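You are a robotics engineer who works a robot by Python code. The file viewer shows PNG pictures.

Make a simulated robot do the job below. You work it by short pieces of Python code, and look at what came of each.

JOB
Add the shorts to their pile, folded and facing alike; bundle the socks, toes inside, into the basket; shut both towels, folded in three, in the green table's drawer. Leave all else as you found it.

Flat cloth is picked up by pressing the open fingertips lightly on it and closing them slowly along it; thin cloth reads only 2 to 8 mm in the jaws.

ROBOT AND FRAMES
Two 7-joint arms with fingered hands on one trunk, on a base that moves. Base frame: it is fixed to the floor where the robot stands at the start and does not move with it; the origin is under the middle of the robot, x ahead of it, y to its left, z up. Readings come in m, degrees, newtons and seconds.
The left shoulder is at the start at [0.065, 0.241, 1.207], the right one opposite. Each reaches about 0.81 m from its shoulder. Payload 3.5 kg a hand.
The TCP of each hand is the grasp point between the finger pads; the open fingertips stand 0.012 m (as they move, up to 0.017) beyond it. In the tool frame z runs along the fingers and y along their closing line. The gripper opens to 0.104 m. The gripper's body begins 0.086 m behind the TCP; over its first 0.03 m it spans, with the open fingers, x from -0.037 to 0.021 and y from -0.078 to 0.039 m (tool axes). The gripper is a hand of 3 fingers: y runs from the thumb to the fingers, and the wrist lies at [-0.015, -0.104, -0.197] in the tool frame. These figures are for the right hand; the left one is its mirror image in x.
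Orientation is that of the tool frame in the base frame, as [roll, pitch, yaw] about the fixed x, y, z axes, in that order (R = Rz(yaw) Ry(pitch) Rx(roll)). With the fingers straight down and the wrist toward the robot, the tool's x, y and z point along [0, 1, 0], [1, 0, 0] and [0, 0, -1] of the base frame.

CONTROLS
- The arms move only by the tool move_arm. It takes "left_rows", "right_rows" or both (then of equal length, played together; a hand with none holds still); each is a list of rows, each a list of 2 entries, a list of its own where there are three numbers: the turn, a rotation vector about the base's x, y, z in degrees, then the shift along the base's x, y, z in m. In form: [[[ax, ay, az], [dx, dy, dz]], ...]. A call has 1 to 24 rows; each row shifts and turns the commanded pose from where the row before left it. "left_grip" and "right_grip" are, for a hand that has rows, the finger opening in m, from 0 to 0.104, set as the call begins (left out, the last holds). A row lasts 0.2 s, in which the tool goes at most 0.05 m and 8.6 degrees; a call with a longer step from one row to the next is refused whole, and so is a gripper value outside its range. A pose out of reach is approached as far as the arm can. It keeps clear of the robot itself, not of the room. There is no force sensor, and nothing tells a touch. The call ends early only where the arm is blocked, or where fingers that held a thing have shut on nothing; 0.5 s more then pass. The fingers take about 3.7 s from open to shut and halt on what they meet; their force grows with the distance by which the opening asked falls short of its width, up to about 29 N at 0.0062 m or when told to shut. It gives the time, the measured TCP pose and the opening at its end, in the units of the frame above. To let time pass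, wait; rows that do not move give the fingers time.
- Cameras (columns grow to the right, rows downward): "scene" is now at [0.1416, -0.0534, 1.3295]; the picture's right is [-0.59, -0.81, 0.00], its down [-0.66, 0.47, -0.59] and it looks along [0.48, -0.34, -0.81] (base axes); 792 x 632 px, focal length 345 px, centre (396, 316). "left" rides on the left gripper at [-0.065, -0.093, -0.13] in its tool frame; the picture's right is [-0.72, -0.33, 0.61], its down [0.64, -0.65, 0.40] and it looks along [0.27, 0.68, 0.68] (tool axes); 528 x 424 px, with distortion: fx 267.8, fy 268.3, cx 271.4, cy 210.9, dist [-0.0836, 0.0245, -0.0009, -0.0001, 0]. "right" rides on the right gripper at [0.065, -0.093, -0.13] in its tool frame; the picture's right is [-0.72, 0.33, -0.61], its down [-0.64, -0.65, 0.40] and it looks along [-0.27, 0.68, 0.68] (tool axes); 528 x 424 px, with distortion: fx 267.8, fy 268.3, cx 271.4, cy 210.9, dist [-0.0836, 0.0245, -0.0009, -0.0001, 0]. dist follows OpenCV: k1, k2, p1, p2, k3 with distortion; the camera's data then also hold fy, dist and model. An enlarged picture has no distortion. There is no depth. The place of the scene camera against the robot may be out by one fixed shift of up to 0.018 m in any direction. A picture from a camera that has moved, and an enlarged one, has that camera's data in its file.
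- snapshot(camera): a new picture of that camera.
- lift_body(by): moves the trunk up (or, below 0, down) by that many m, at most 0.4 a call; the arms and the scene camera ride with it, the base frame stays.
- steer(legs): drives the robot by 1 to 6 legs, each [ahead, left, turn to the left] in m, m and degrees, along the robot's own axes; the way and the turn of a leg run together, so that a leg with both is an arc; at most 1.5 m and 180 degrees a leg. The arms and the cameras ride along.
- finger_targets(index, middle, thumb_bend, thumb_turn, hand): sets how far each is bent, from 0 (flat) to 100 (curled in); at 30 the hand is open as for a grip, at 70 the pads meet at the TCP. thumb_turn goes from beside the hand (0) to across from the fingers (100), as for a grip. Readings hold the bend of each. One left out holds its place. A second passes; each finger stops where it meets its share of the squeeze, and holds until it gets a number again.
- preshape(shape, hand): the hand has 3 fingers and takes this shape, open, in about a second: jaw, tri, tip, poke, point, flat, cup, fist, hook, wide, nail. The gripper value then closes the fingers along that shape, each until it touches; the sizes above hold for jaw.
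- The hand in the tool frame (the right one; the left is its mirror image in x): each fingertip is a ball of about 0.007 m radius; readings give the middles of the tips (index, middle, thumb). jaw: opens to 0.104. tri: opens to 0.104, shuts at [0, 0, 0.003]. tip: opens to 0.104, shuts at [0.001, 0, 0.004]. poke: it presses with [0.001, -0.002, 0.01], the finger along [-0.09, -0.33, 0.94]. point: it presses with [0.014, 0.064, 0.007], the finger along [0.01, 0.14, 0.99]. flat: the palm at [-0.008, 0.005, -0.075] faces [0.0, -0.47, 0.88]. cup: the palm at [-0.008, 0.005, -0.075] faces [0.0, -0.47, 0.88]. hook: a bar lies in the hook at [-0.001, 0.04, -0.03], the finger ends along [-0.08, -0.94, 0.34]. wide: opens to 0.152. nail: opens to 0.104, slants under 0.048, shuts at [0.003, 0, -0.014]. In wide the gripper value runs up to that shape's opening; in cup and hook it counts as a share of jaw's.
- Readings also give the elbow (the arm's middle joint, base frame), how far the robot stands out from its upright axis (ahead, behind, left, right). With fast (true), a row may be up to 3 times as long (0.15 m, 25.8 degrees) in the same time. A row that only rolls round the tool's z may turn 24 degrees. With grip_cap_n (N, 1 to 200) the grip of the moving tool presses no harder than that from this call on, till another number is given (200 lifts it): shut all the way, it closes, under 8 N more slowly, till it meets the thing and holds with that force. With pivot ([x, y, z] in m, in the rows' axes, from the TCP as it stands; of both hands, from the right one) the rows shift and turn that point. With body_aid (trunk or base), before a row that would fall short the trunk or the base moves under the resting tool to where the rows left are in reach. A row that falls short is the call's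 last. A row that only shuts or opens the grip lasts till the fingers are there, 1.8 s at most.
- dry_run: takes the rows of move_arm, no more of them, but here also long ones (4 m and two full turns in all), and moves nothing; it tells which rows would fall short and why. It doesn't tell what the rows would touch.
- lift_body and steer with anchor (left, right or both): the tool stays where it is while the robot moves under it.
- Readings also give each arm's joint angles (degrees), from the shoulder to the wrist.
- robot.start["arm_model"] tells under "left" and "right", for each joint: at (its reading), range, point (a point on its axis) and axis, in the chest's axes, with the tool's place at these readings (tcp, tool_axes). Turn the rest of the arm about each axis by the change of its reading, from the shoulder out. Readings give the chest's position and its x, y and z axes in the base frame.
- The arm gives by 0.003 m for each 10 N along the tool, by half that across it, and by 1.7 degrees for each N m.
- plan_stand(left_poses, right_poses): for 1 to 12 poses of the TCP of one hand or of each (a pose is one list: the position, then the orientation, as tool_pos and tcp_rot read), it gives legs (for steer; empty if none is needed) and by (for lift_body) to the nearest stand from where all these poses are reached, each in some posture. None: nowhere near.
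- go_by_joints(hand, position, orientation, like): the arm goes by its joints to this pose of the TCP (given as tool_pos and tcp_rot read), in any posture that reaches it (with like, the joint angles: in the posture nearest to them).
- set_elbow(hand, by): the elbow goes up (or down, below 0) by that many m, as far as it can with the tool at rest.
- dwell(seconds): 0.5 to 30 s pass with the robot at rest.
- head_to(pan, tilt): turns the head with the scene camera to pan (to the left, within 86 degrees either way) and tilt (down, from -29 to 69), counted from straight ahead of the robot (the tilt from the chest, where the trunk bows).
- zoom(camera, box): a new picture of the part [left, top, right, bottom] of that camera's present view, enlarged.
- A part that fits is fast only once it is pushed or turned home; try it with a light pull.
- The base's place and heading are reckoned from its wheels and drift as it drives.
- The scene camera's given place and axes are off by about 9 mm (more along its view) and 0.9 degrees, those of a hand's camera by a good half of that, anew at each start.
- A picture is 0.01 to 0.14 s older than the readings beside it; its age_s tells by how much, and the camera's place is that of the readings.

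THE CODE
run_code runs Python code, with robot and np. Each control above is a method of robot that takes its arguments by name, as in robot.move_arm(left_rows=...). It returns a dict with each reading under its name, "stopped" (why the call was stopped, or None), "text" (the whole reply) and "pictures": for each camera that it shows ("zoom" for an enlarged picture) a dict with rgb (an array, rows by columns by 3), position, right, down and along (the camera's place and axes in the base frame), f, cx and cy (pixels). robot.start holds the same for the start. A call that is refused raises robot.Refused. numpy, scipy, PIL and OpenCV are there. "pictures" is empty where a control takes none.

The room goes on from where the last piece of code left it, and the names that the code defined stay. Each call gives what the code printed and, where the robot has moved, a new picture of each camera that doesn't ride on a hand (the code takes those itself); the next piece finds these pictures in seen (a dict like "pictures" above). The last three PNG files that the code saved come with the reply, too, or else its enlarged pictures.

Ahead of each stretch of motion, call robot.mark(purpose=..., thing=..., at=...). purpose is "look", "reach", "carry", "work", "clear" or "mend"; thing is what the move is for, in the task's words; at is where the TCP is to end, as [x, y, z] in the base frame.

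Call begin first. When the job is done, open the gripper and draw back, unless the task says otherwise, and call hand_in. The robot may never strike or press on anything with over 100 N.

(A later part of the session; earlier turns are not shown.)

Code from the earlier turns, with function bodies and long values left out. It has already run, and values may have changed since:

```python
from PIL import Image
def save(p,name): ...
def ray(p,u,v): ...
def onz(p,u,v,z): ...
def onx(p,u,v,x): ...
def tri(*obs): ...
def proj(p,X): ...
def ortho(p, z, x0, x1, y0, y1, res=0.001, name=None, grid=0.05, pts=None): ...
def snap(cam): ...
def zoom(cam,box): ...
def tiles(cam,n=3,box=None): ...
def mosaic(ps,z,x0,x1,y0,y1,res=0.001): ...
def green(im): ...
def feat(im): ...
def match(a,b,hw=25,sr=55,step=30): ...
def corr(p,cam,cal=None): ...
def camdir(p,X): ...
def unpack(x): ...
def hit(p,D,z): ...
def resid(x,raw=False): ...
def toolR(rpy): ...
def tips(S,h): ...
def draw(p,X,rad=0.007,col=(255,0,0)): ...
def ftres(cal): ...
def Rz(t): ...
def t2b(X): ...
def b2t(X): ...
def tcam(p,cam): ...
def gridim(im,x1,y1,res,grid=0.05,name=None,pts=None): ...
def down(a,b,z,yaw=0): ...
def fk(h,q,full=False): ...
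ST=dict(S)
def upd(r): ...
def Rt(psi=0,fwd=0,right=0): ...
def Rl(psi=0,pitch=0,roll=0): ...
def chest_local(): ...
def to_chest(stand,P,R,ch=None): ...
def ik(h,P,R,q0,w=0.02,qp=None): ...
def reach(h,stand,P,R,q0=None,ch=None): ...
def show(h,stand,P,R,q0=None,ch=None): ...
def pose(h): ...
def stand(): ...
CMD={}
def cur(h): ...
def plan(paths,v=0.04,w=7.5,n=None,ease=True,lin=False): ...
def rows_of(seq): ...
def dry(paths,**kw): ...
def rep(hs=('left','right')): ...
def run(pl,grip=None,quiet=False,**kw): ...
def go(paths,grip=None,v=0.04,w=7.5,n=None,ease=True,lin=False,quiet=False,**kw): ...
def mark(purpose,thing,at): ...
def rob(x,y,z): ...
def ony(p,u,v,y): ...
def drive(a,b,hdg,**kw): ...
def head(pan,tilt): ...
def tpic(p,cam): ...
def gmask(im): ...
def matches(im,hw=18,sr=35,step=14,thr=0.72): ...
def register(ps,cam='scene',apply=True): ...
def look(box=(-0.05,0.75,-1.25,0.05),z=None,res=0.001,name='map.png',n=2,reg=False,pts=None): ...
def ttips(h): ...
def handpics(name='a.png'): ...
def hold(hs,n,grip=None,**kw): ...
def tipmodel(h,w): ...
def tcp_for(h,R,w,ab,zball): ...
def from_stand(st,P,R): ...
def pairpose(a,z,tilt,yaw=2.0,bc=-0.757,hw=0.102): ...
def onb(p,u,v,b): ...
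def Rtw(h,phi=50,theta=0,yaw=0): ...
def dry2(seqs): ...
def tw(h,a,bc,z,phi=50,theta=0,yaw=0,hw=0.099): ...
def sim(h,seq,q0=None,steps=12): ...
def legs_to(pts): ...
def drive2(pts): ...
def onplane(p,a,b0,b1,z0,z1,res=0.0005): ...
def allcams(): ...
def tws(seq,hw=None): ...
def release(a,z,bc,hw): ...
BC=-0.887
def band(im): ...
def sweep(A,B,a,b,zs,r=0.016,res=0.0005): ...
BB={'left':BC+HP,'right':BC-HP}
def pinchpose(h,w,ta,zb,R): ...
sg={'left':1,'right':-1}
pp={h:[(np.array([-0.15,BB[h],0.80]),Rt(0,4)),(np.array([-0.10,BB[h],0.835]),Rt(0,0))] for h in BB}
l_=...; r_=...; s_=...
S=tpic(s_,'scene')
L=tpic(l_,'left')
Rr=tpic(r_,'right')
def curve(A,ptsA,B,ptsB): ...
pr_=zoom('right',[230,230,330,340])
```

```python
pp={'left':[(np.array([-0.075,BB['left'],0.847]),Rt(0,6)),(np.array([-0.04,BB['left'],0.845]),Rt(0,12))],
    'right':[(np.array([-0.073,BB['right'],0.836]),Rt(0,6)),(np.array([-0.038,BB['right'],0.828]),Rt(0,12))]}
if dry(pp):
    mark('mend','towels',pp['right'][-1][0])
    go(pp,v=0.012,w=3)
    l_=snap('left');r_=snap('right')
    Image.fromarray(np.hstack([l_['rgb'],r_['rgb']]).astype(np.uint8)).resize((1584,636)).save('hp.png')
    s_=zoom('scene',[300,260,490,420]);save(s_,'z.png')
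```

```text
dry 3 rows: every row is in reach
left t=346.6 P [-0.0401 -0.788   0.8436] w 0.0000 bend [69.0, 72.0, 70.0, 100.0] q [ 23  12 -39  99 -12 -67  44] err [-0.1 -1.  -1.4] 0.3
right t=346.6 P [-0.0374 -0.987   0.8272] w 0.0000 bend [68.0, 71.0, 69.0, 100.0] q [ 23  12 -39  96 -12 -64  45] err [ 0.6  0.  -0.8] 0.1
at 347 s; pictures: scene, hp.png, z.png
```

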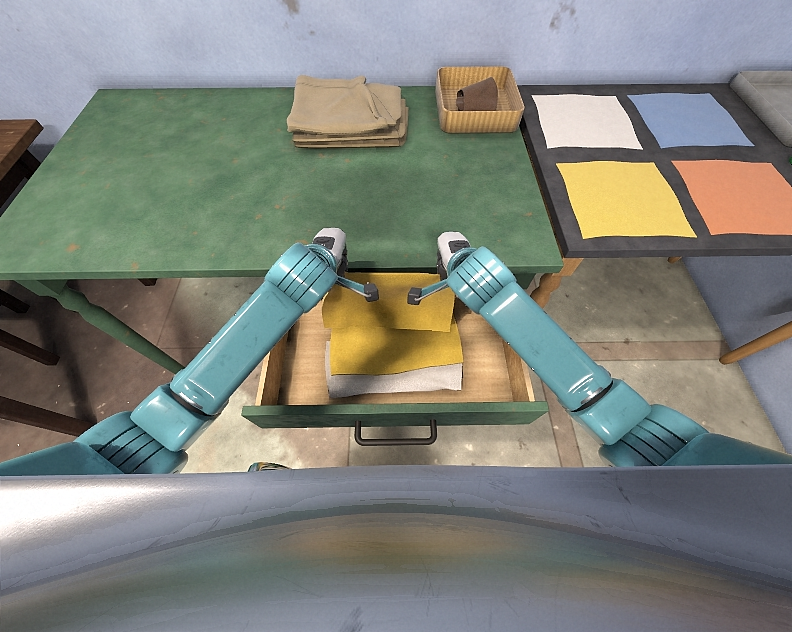

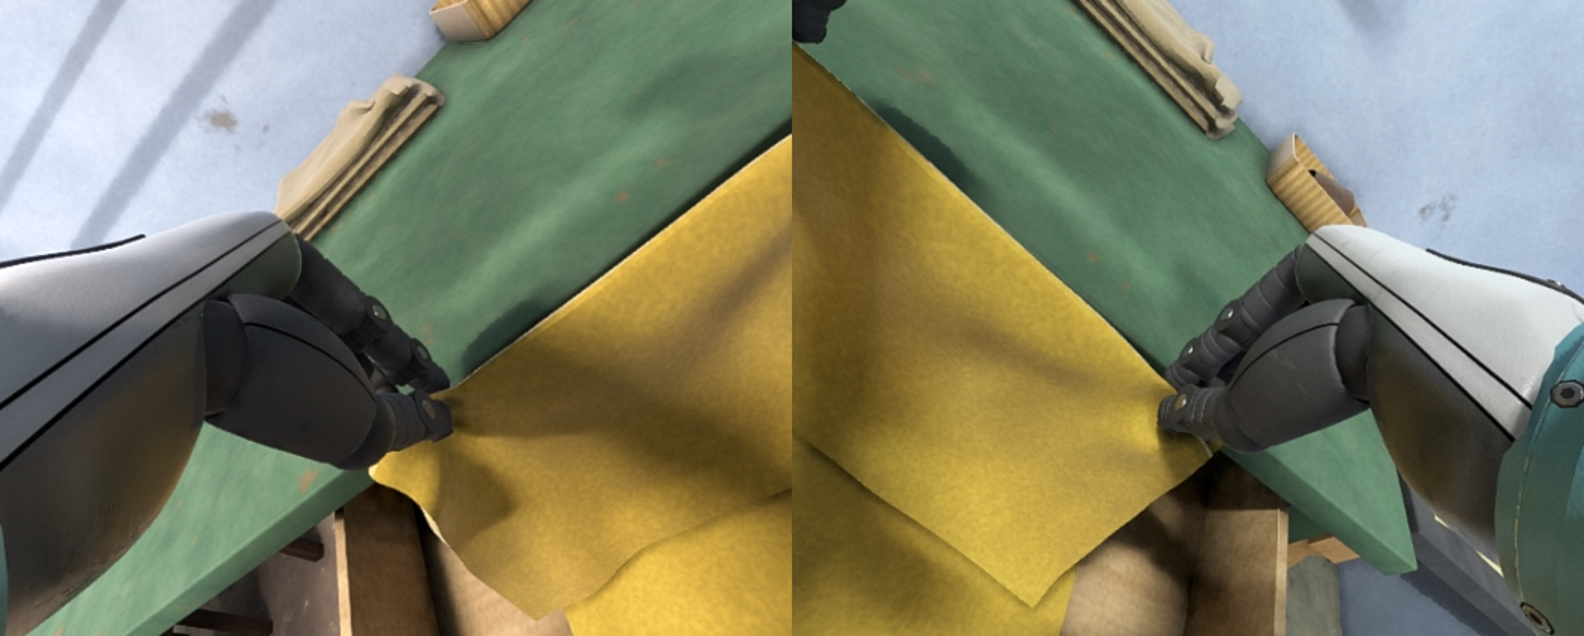

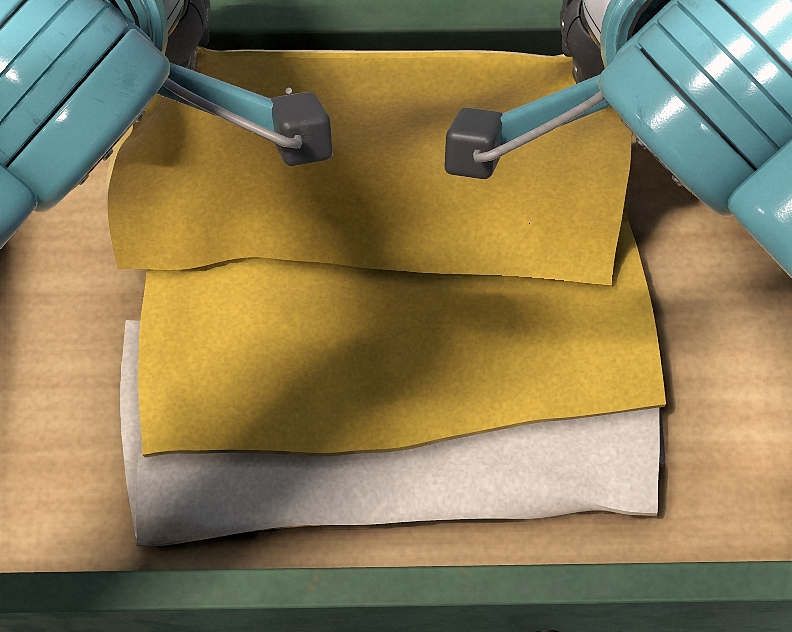

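```python
S=tpic(s_,'scene');L=tpic(l_,'left');Rr=tpic(r_,'right')
for nm,o in dict(hemL=[(S,117,267),(L,537/1.5,618/1.5)],hemR=[(S,612,285),(Rr,(1031-792)/1.5,607/1.5)]).items():
    X,e=tri(*o);print(nm,X.round(4),e.round(4))
curve(S,[(180,270),(260,259),(340,266)],L,np.array([(537,618),(598,592),(645,548),(710,522),(790,490)])/1.5)
curve(S,[(420,272),(500,276),(560,280)],Rr,np.array([(0,432),(90,498),(170,555),(239,607)])/1.5)
print('white hem',onz(S,126,320,0.68).round(4))
```

```text
hemL [-0.0854 -0.7361  0.6991] [0.0001 0.0001]
hemR [-0.0984 -1.0103  0.6918] [0.0008 0.0008]
(180, 270) [-0.0869 -0.7709  0.697 ] 0.1
(260, 259) [-0.0802 -0.815   0.696 ] 0.2
(340, 266) [-0.0854 -0.8597  0.696 ] 0.2
(420, 272) [-0.0886 -0.9043  0.6935] 0.1
(500, 276) [-0.093  -0.9486  0.6955] 0.3
(560, 280) [-0.0968 -0.9815  0.697 ] 0.2
white hem [-0.1089 -0.7398  0.68  ]
at 347 s; pictures: none, as the robot has not moved
```

```python
pp={'left':[(np.array([-0.036,BB['left'],0.854]),Rt(0,13))],
    'right':[(np.array([-0.028,BB['right'],0.850]),Rt(0,15))]}
mark('mend','towels',pp['right'][-1][0])
go(pp,v=0.01,w=3)
l_=snap('left');r_=snap('right')
Image.fromarray(np.hstack([l_['rgb'],r_['rgb']]).astype(np.uint8)).resize((1584,636)).save('hp.png')
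s_=zoom('scene',[300,260,490,420]);save(s_,'z.png')
```

```text
left t=348.2 P [-0.0358 -0.7877  0.8529] w 0.0000 bend [69.0, 72.0, 70.0, 100.0] q [ 24  12 -39 100 -12 -68  44] err [ 0.2 -0.7 -1.1] 0.3
right t=348.2 P [-0.0274 -0.9864  0.8495] w 0.0000 bend [68.0, 71.0, 69.0, 100.0] q [ 24  12 -39  98 -13 -64  45] err [ 0.6  0.6 -0.5] 0.1
at 349 s; pictures: scene, hp.png, z.png
```

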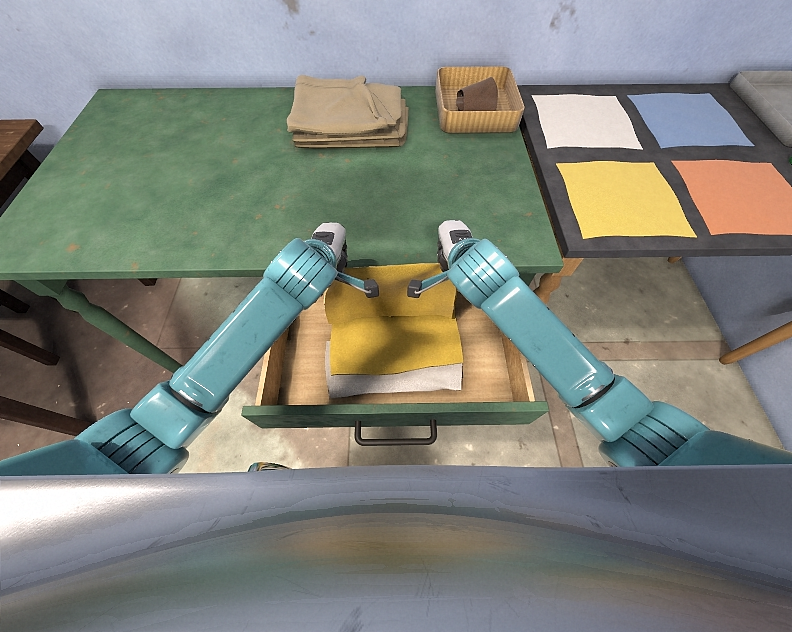

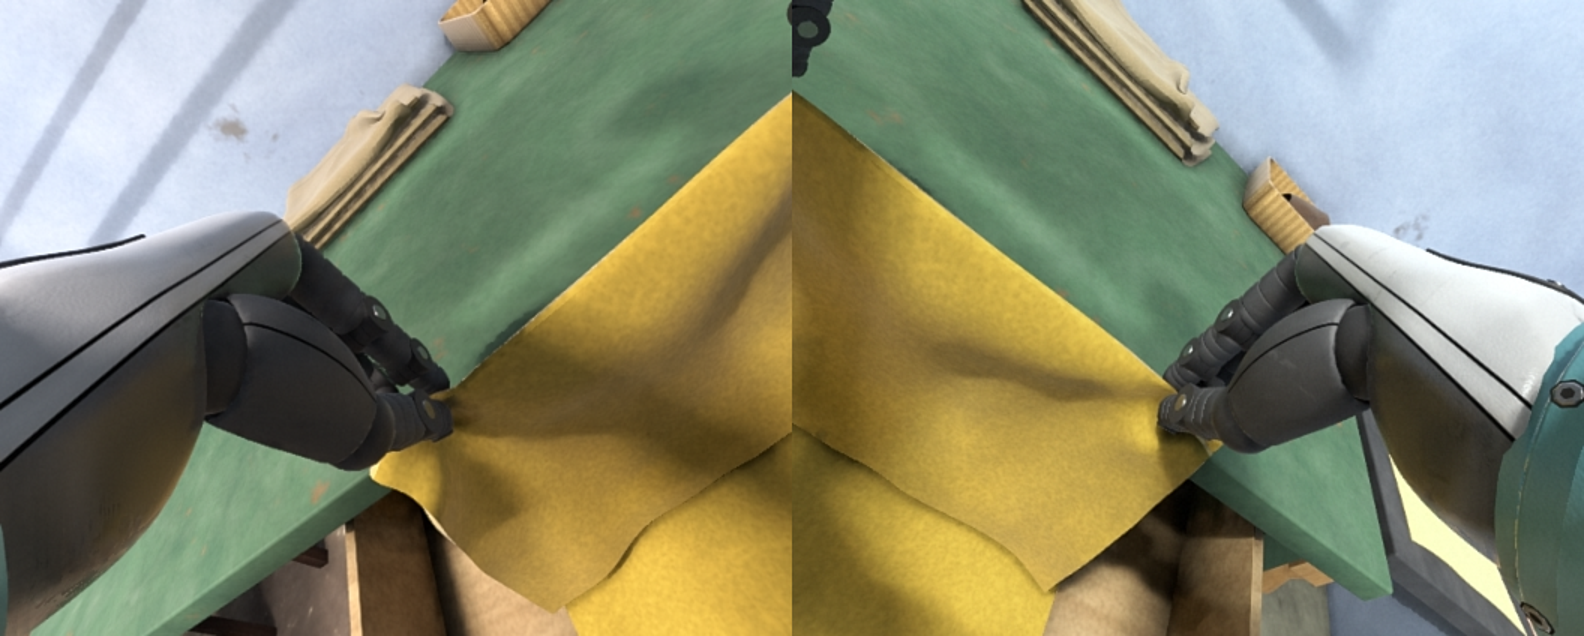

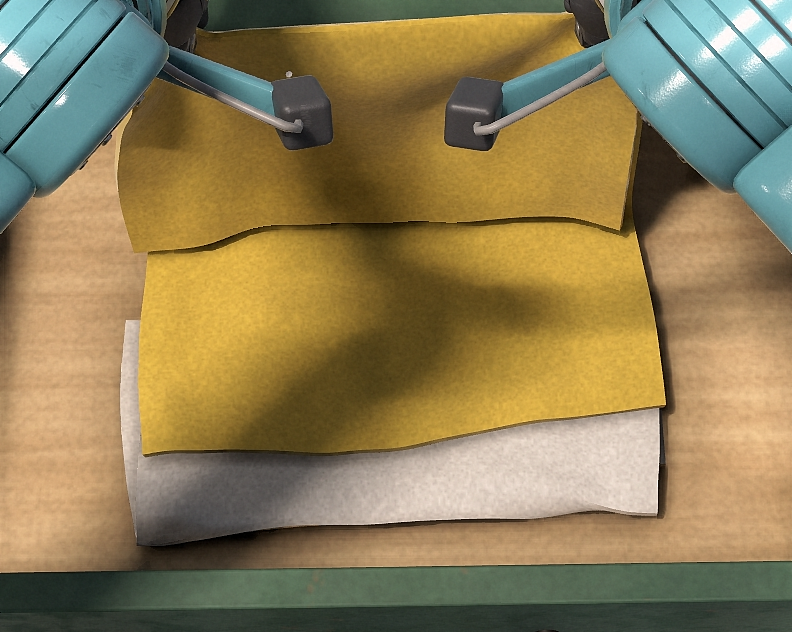

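```python
seqs={'left':[(-0.050,0.840,13),(-0.085,0.818,13),(-0.133,0.778,14),(-0.177,0.731,14)],
      'right':[(-0.042,0.836,15),(-0.077,0.814,15),(-0.126,0.776,14),(-0.171,0.731,14)]}
pp={h:[(np.array([a,BB[h],z]),Rt(0,f_)) for a,z,f_ in q] for h,q in seqs.items()}
if dry(pp):
    mark('work','towels',pp['right'][-1][0])
    go(pp,v=0.014,w=3)
    l_=snap('left');r_=snap('right')
    Image.fromarray(np.hstack([l_['rgb'],r_['rgb']]).astype(np.uint8)).resize((1584,636)).save('hp.png')
    look((-0.36,0.1,-1.2,-0.58),z=0.70,res=0.0007,n=3)
```

```text
dry 6 rows: every row is in reach
left t=352.8 P [-0.1768 -0.7876  0.7306] w 0.0000 bend [69.0, 72.0, 70.0, 100.0] q [ -1  16 -44 100 -37 -53  62] err [ 0.2 -0.6 -0.4] 0.3
right t=352.8 P [-0.1704 -0.9862  0.7305] w 0.0000 bend [68.0, 71.0, 69.0, 100.0] q [ -1  16 -43  99 -36 -52  62] err [ 0.6  0.8 -0.5] 0.2
at 353 s; pictures: scene, hp.png, map.png
```

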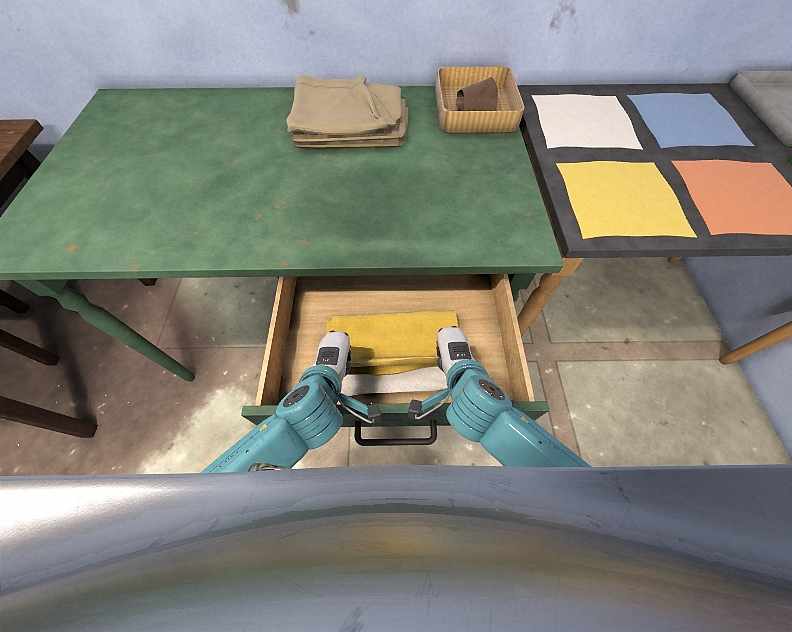

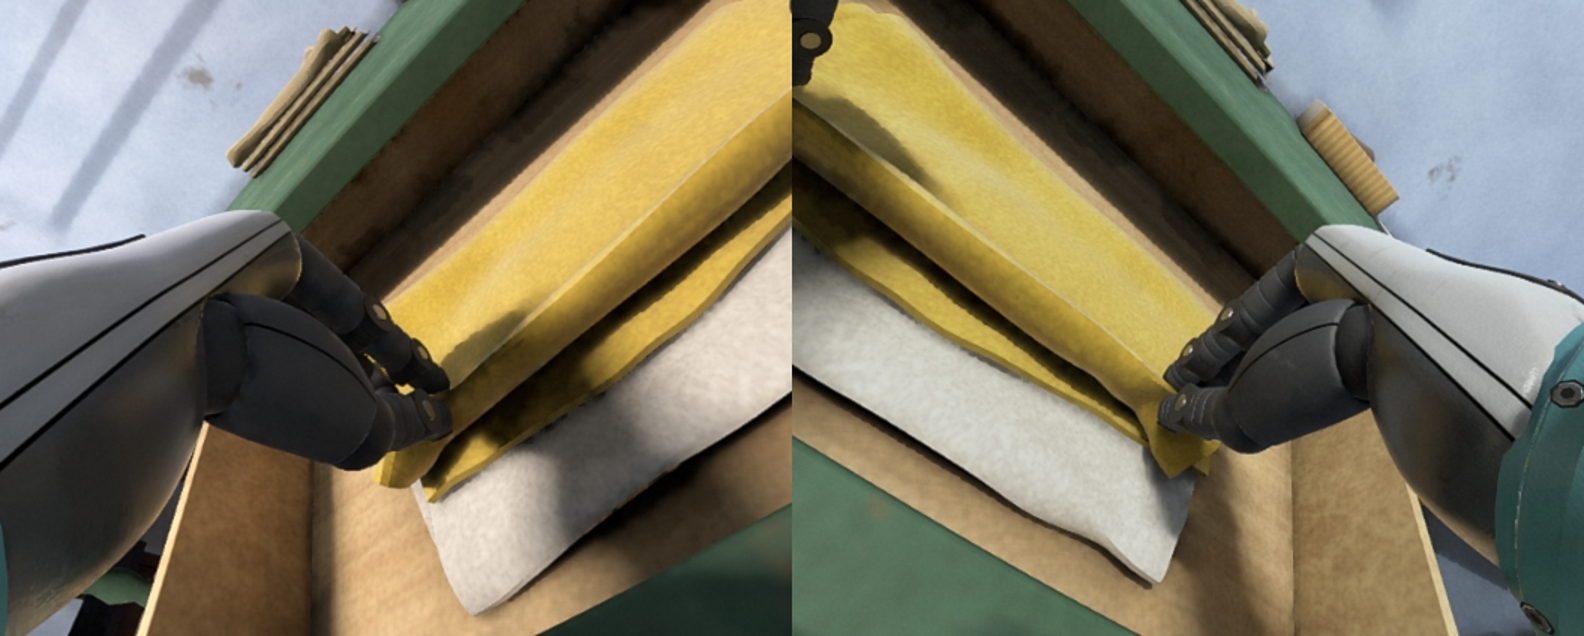

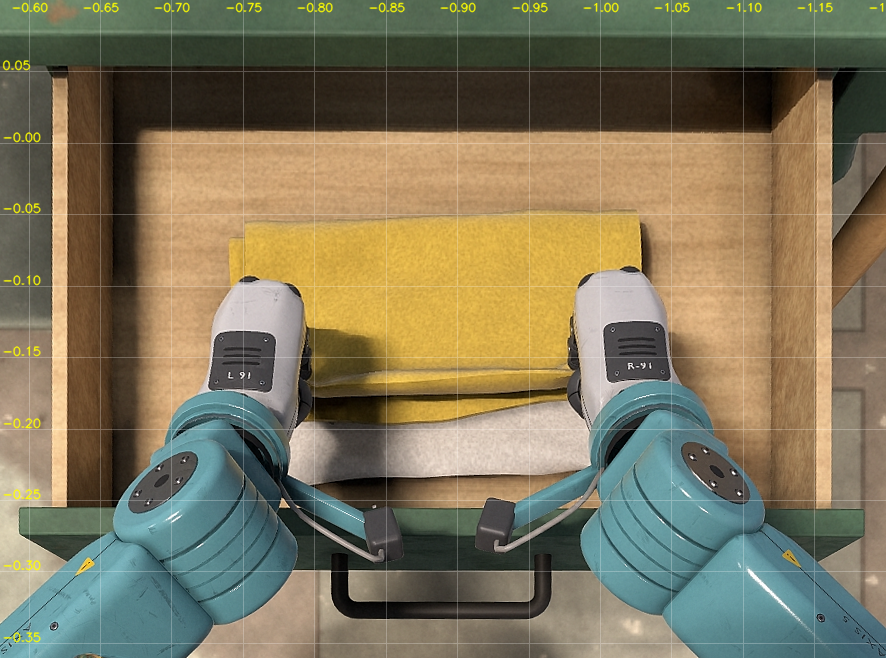

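```python
c={h:cur(h) for h in BB}
p1={h:[(c[h][0]+[-0.007,0,0.002],c[h][1])] for h in BB}
p2={h:[(c[h][0]+[-0.012,0,0.03],c[h][1]),(c[h][0]+[-0.03,sg[h]*0.03,0.10],Rt(-sg[h]*6,14))] for h in BB}
mark('clear','towels',p2['right'][-1][0])
a_=plan(p1,n=5,ease=False);CM=dict(CMD);CMD.update({h:a_[h][-1] for h in a_})
b_=plan(p2,v=0.02,w=4);CMD.update(CM)
run({h:a_[h]+b_[h][1:] for h in a_},grip={'left':0.034,'right':0.034})
l_=snap('left');r_=snap('right')
Image.fromarray(np.hstack([l_['rgb'],r_['rgb']]).astype(np.uint8)).resize((1584,636)).save('hp.png')
look((-0.36,0.1,-1.2,-0.58),z=0.70,res=0.0007,n=3)
```

```text
left t=355.7 P [-0.2066 -0.7577  0.8302] w 0.0350 bend [57.0, 57.0, 56.0, 100.0] q [ -4  28 -43 128 -25 -66  49] err [ 0.4 -0.7 -0.8] 0.3
right t=355.7 P [-0.2    -1.0164  0.831 ] w 0.0357 bend [57.0, 57.0, 56.0, 100.0] q [ -4  28 -42 127 -23 -65  48] err [1.  0.6 0. ] 0.2
at 356 s; pictures: scene, hp.png, map.png
```

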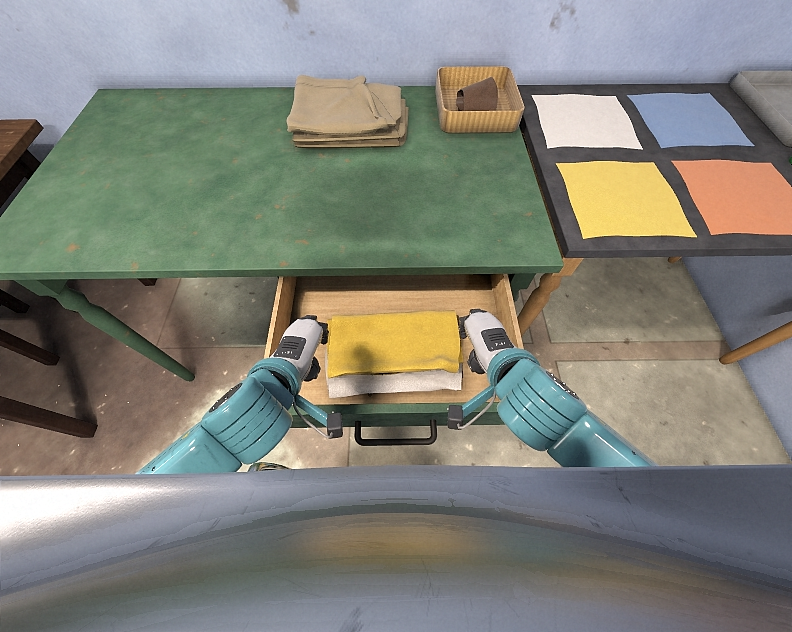

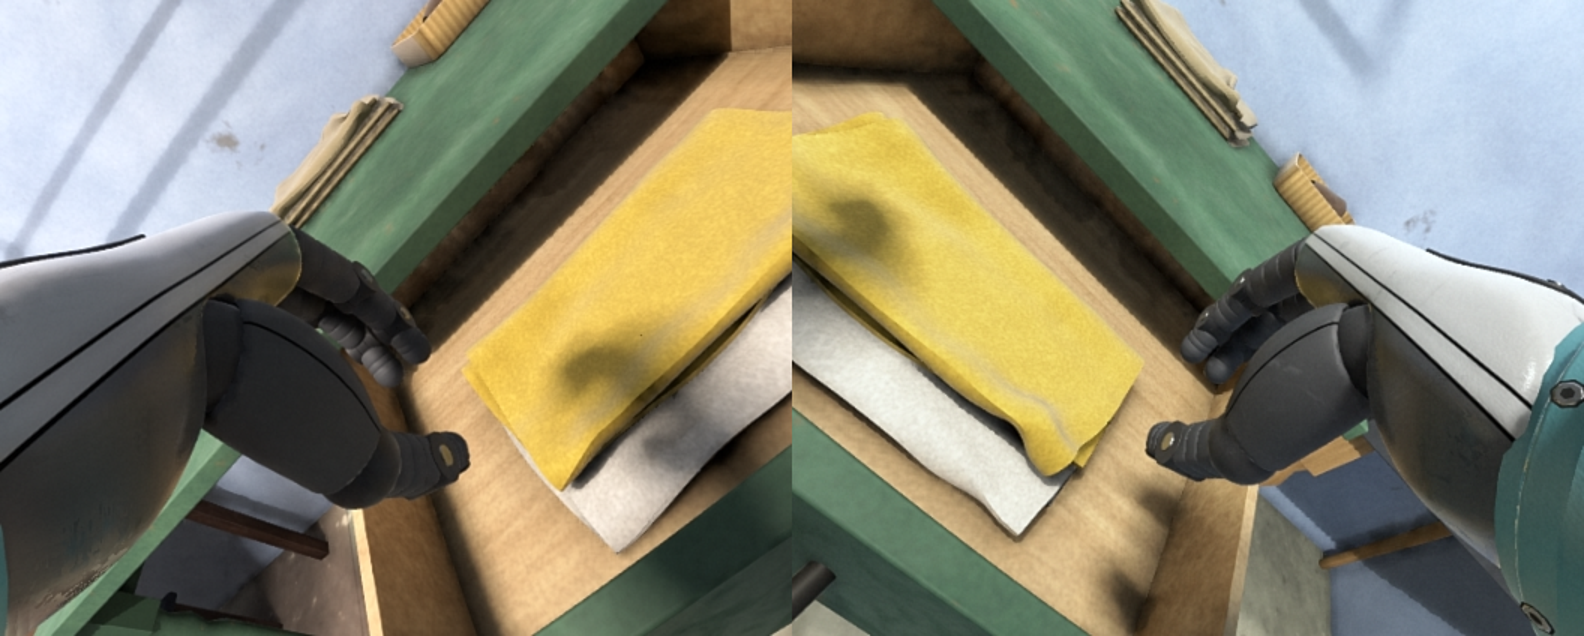

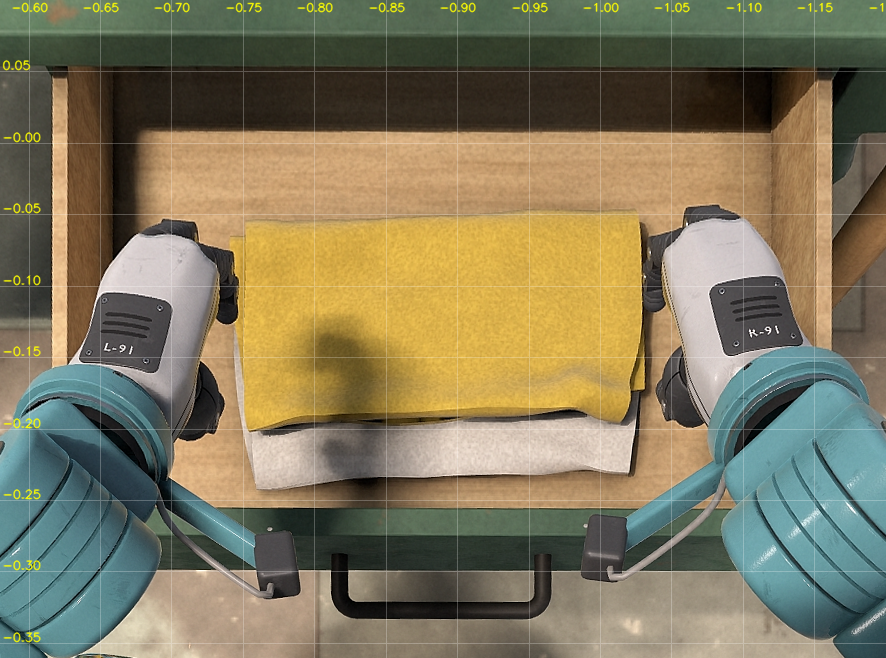

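```python
s_=zoom('scene',[315,295,475,420]);save(s_,'z.png')
z1=zoom('scene',[425,345,485,400]);z2=zoom('scene',[305,310,375,405])
Image.fromarray(np.hstack([z2['rgb'],z1['rgb']]).astype(np.uint8)).save('z2.png')
z3=zoom('right',[120,260,240,370]);z4=zoom('left',[300,230,440,380])
Image.fromarray(np.hstack([z4['rgb'],z3['rgb']]).astype(np.uint8)).save('z3.png')
```

```text
at 356 s; pictures: z.png, z2.png, z3.png
```

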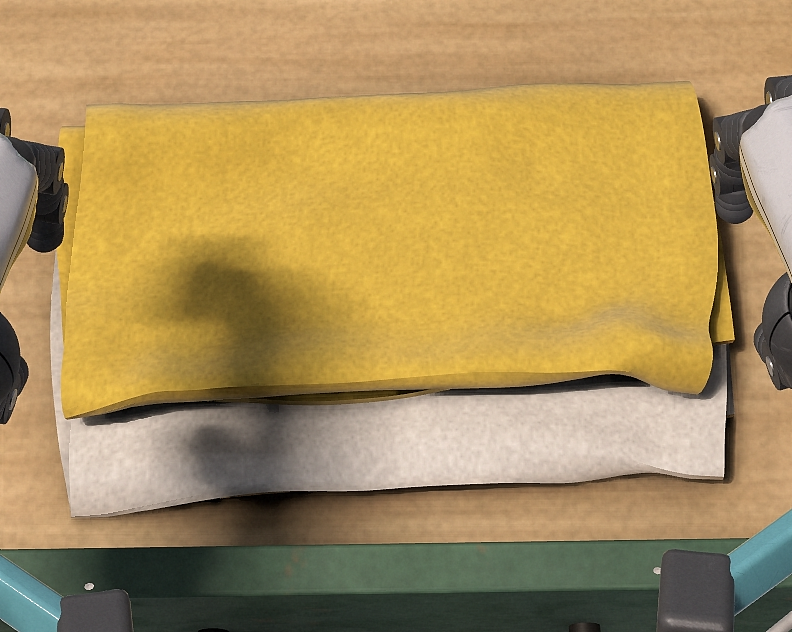

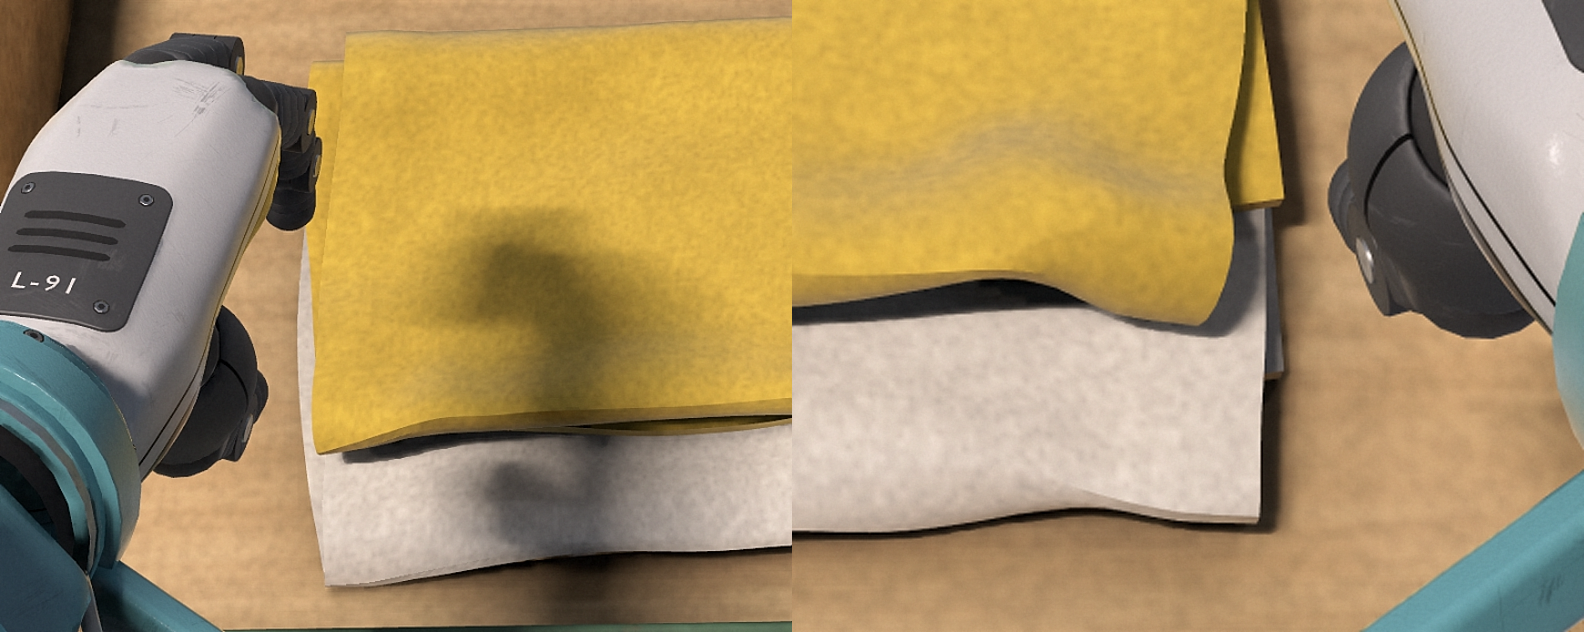

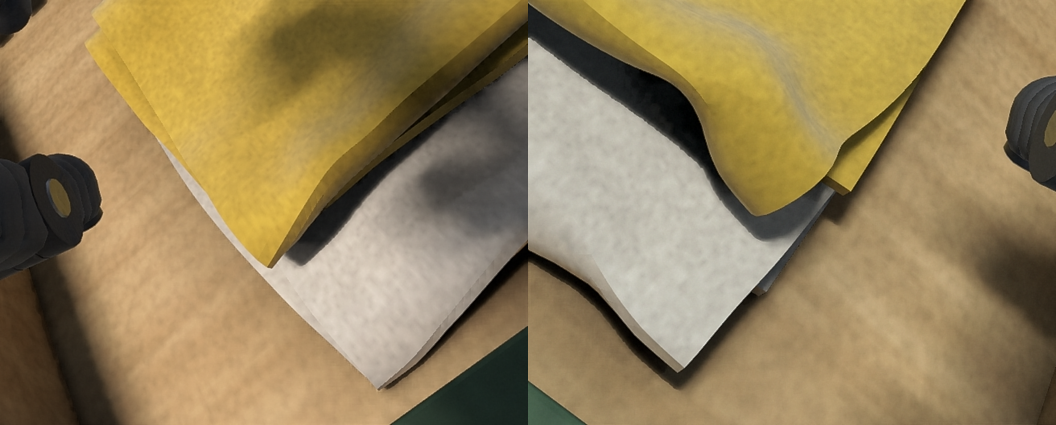

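```python
S=tpic(snap('scene'),'scene');L=tpic(l_,'left');Rr=tpic(r_,'right');Sz=tpic(s_,'scene')
for nm,o in dict(nearL=[(Sz,66,418),(L,561/1.5,490/1.5)],nearR=[(Sz,701,394),(Rr,(1047-792)/1.5,476/1.5)],farR=[(Sz,695,82),(Rr,(1143-792)/1.5,362/1.5)]).items():
    X,e=tri(*o);print(nm,X.round(4),e.round(4))
curve(Sz,[(200,390),(300,383),(400,376)],L,np.array([(561,485),(590,440),(620,408),(700,330),(790,245)])/1.5)
for u,v in((243,407),(548,402),(252,428),(541,423)): print(onz(S,u,v,0.767).round(3))
CT=np.array([-0.0025,0.059,0.004])
def push(a,z,psi,fwd,b=-1.07):
    R=Rt(psi,fwd);return np.array([a-0.007,b,z])-R@CT,R
cand=[push(-0.305,0.80,14,16),push(-0.305,0.725,14,18),push(-0.15,0.715,10,25),push(0.018,0.705,6,33)]
dry({'right':cand})
q=None
for P,R in cand: q=show('right',stand(),P,R,q)
for k in('left','right'): print(k,b2t(np.array(ST[k+'_elbow'])).round(3))
print(ST['stands out'])
```

```text
nearL [-0.2062 -0.7566  0.7123] [0.0002 0.0002]
nearR [-0.199  -1.012   0.7085] [0.001 0.001]
farR [-0.044  -1.0278  0.6951] [0.0006 0.0006]
(200, 390) [-0.2006 -0.8117  0.7265] 0.3
(300, 383) [-0.1982 -0.8512  0.726 ] 0.3
(400, 376) [-0.1948 -0.8909  0.723 ] 0.1
[-0.276 -0.623  0.767]
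[-0.276 -1.156  0.767]
[-0.312 -0.646  0.767]
[-0.312 -1.136  0.767]
dry 18 rows: every row is in reach
  right [-0.37 -1.08  0.79] q [-51.  32. -21. 130. -51. -28.  59.] err 0.000 0.0 elb [-0.17 -0.39 -0.19] wr [ 0.04 -0.24 -0.3 ] ext 0.297
  right [-0.37 -1.08  0.71] q [-48.   8.  -7. 110. -34.  -2.  29.] err 0.000 0.0 elb [-0.18 -0.28 -0.22] wr [ 0.04 -0.24 -0.38] ext 0.380
  right [-0.21 -1.08  0.69] q [-23.   5.  -7.  95. -16.  -5.  13.] err 0.000 0.0 elb [-0.07 -0.26 -0.29] wr [ 0.18 -0.23 -0.4 ] ext 0.436
  right [-0.04 -1.07  0.68] q [ 9. -2. -2. 56. -6. 10.  0.] err 0.000 0.0 elb [ 0.1  -0.23 -0.29] wr [ 0.34 -0.21 -0.43] ext 0.539
left [-0.535 -0.519  0.973]
right [-0.533 -1.251  0.973]
[0.42, 0.24, 0.44, 0.44]
at 356 s; pictures: scene
```

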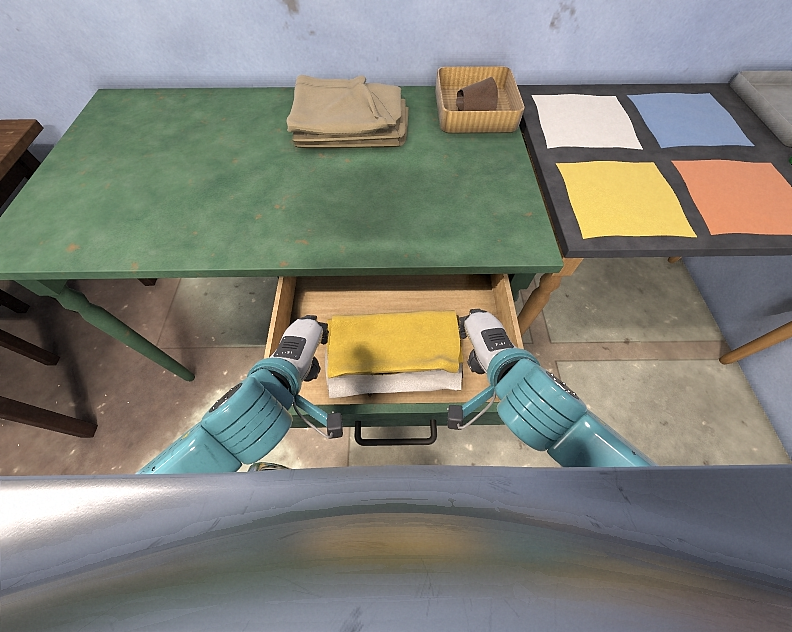

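```python
CTH=np.array([0,-0.0248,0.003])
def thumb(h,a,b,zb,psi=18,fwd=14):
    R=Rt(-sg[h]*psi,fwd);return np.array([a,b,zb+0.007])-R@CTH,R
bt={'left':BC+0.068,'right':BC-0.075};a0={'left':-0.190,'right':-0.182}
dn={h:[thumb(h,a0[h]+0.004,bt[h],0.74),thumb(h,a0[h]-0.011,bt[h],0.6995)] for h in BB}
up={h:[thumb(h,a0[h]-0.013,bt[h],0.74),thumb(h,-0.235,BC+sg[h]*0.135,0.80,psi=14,fwd=14)] for h in BB}
if dry({h:dn[h]+up[h] for h in BB}):
    mark('work','towels',dn['right'][-1][0])
    go(dn,v=0.016,w=4)
    print(ttips('left').round(3),ttips('right').round(3))
    handpics('hz.png')
    mark('clear','towels',up['right'][-1][0])
    go(up,v=0.028,w=5)
    l_=snap('left');r_=snap('right')
    Image.fromarray(np.hstack([l_['rgb'],r_['rgb']]).astype(np.uint8)).resize((1584,636)).save('hp.png')
    s_=zoom('scene',[315,295,475,420]);save(s_,'z.png')
```

```text
dry 9 rows: every row is in reach
left t=358.3 P [-0.1783 -0.8276  0.7146] w 0.0350 bend [57.0, 57.0, 56.0, 100.0] q [  4  17 -50  95 -30 -44  50] err [ 0.6 -0.9 -0.5] 0.1
right t=358.3 P [-0.1699 -0.9538  0.715 ] w 0.0357 bend [57.0, 57.0, 56.0, 100.0] q [  5  18 -48  95 -27 -43  48] err [ 0.9  0.5 -0.1] 0.3
[[-0.157 -0.841  0.716]
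 [-0.152 -0.824  0.716]
 [-0.201 -0.819  0.706]] [[-0.149 -0.941  0.717]
 [-0.144 -0.957  0.716]
 [-0.193 -0.962  0.707]]
left t=360.2 P [-0.2119 -0.7584  0.8148] w 0.0350 bend [57.0, 57.0, 56.0, 100.0] q [ -3  32 -45 126 -22 -59  47] err [ 0.5 -0.4 -0.9] 0.2
right t=360.2 P [-0.2111 -1.0161  0.8163] w 0.0357 bend [57.0, 57.0, 56.0, 100.0] q [ -4  33 -44 126 -20 -59  46] err [ 1.3 -0.1  0.6] 0.1
at 360 s; pictures: scene, hz.png, hp.png, z.png
```

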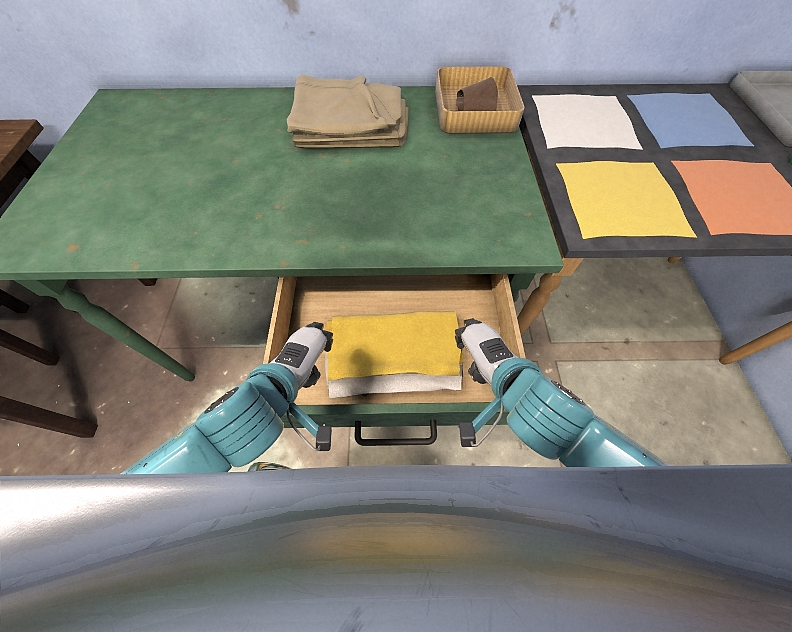

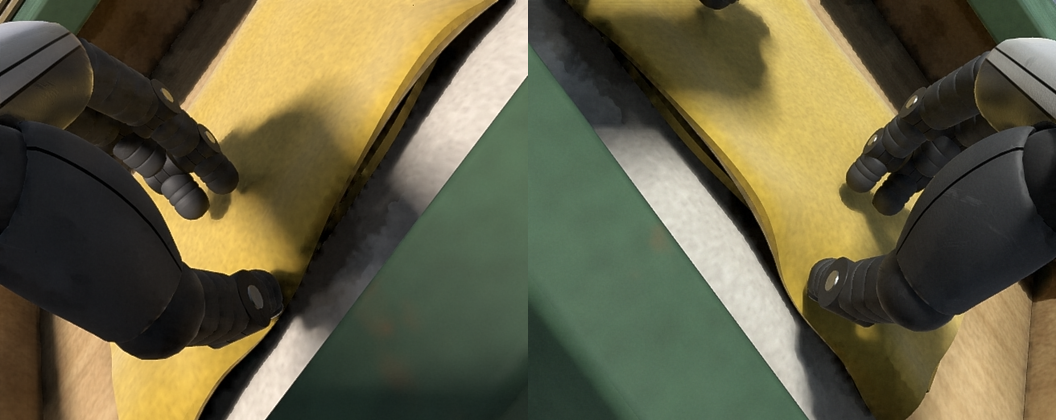

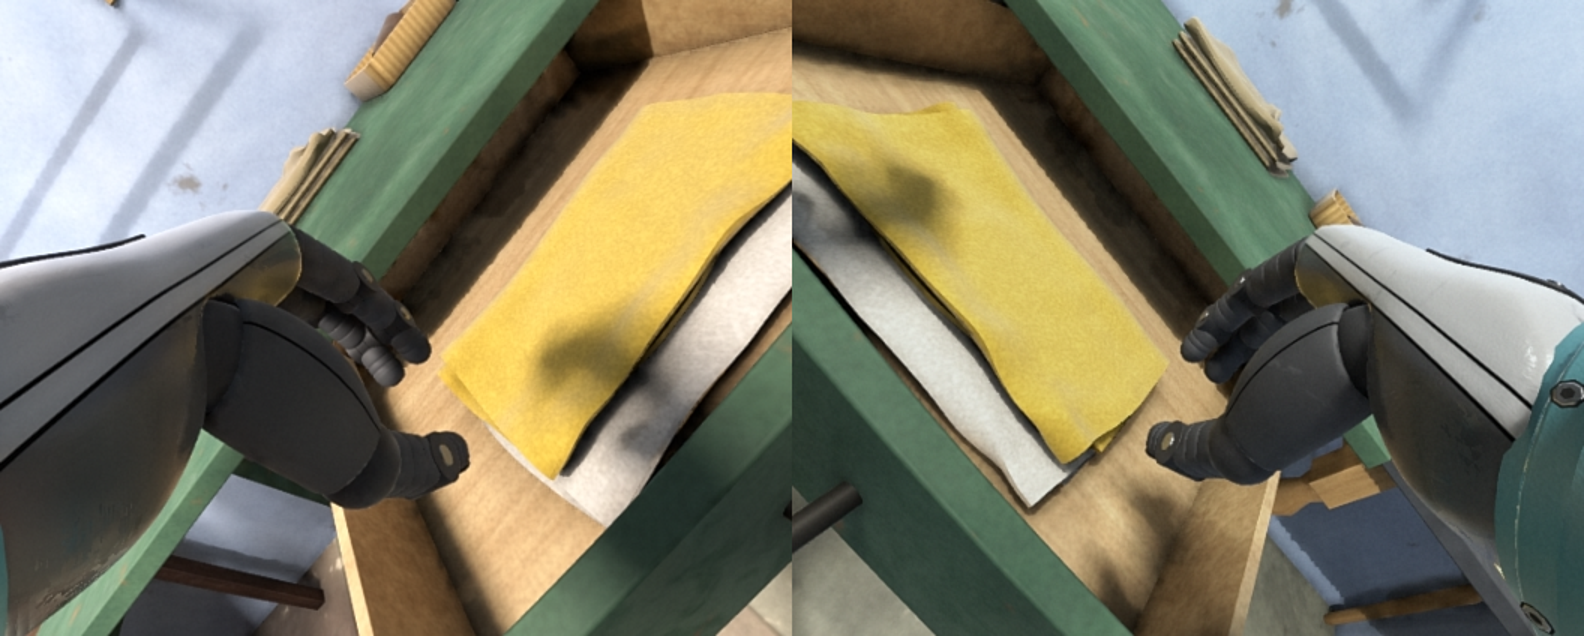

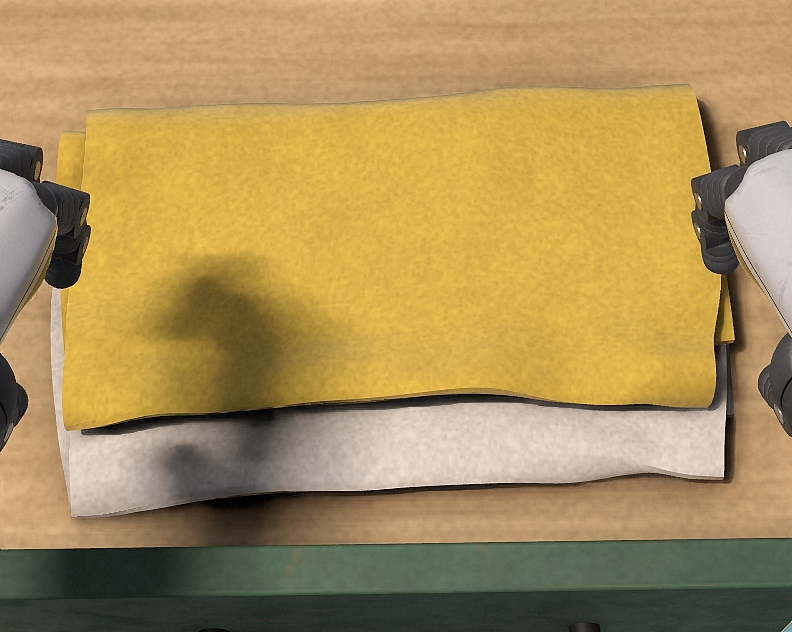

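```python
L=tpic(l_,'left');Rr=tpic(r_,'right');Sz=tpic(s_,'scene')
curve(Sz,[(66,428),(200,413),(300,405),(400,396),(480,390)],L,np.array([(558,478),(590,424),(640,355),(690,282),(725,232),(790,178)])/1.5)
curve(Sz,[(480,390),(580,404),(700,407)],Rr,np.array([(90,238),(140,290),(185,335),(225,400),(272,460)])/1.5)
for u,v in((87,110),(400,98),(692,85)): print('far',onz(Sz,u,v,0.697).round(3))
save(zoom('scene',[275,55,425,165]),'z.png');save(zoom('scene',[420,55,540,145]),'z2.png')
```

```text
(66, 428) [-0.2043 -0.7537  0.6955] 3.0
(200, 413) [-0.2033 -0.8098  0.708 ] 0.4
(300, 405) [-0.2016 -0.8503  0.7105] 0.2
(400, 396) [-0.1995 -0.8908  0.7135] 0.2
(480, 390) [-0.1968 -0.9232  0.7115] 0.1
(480, 390) [-0.1966 -0.9232  0.711 ] 0.0
(580, 404) [-0.2033 -0.9633  0.711 ] 0.1
(700, 407) [-0.2041 -1.0123  0.7075] 0.1
far [-0.055 -0.751  0.697]
far [-0.051 -0.893  0.697]
far [-0.046 -1.027  0.697]
at 360 s; pictures: z.png, z2.png
```

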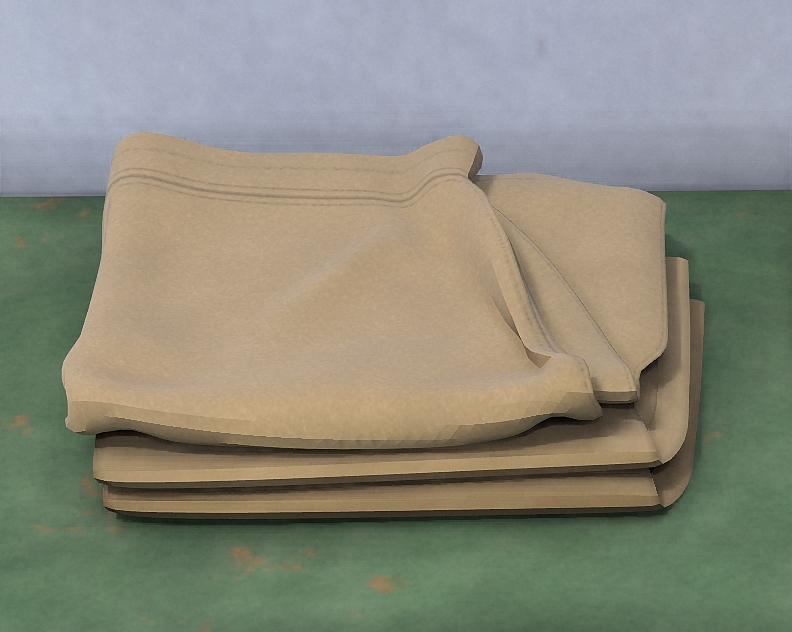

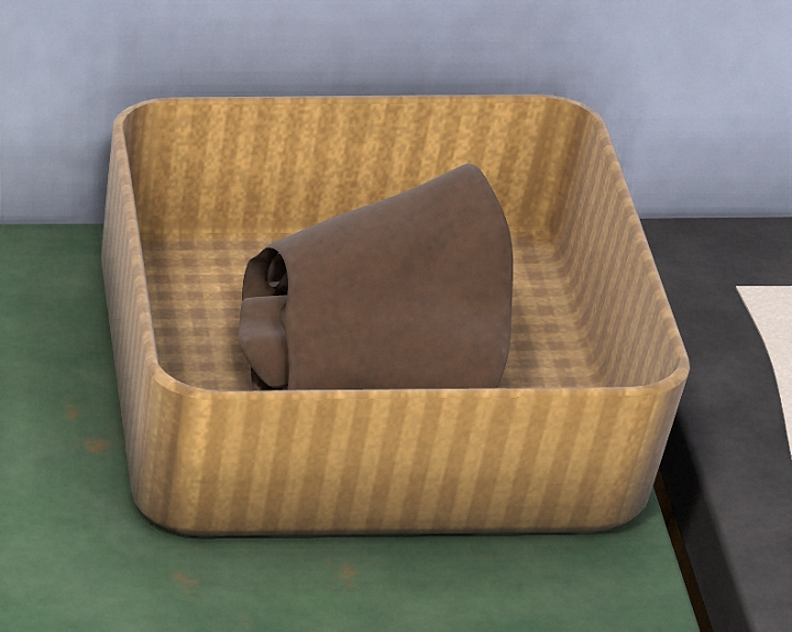

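```python
ap={'right':[push(-0.30,0.825,14,15),push(-0.314,0.775,14,17),push(-0.312,0.725,14,18)]}
pr=plan(ap,v=0.028,w=5);N=len(pr['right'])-1
plf=plan({'left':[(np.array([-0.22,-0.72,0.88]),Rt(-14,14))]},n=N)
ps2=[push(-0.15,0.715,10,25),push(0.003,0.705,6,33)]
if dry({'right':ap['right']+ps2}) and dry({'left':[plf['left'][-1]]}):
    mark('reach','drawer',ap['right'][-1][0])
    run({**pr,**plf},grip={'left':0.104,'right':0.104})
    print(ttips('right').round(3))
    r_=snap('right');save(r_,'hp.png')
```

```text
dry 18 rows: every row is in reach
dry 4 rows: every row is in reach
right t=362.9 P [-0.3743 -1.0808  0.7107] w 0.0969 bend [31.0, 30.0, 34.0, 97.0] q [-36  37 -38 110 -77 -34  94] err [ 1.   1.1 -0.2] 0.3
left t=362.9 P [-0.2199 -0.7208  0.8785] w 0.0976 bend [31.0, 30.0, 34.0, 97.0] q [ -4  42 -40 140 -12 -67  46] err [ 0.1 -0.8 -1.5] 0.2
[[-0.322 -1.061  0.725]
 [-0.316 -1.078  0.725]
 [-0.428 -1.095  0.692]]
at 363 s; pictures: scene, hp.png
```

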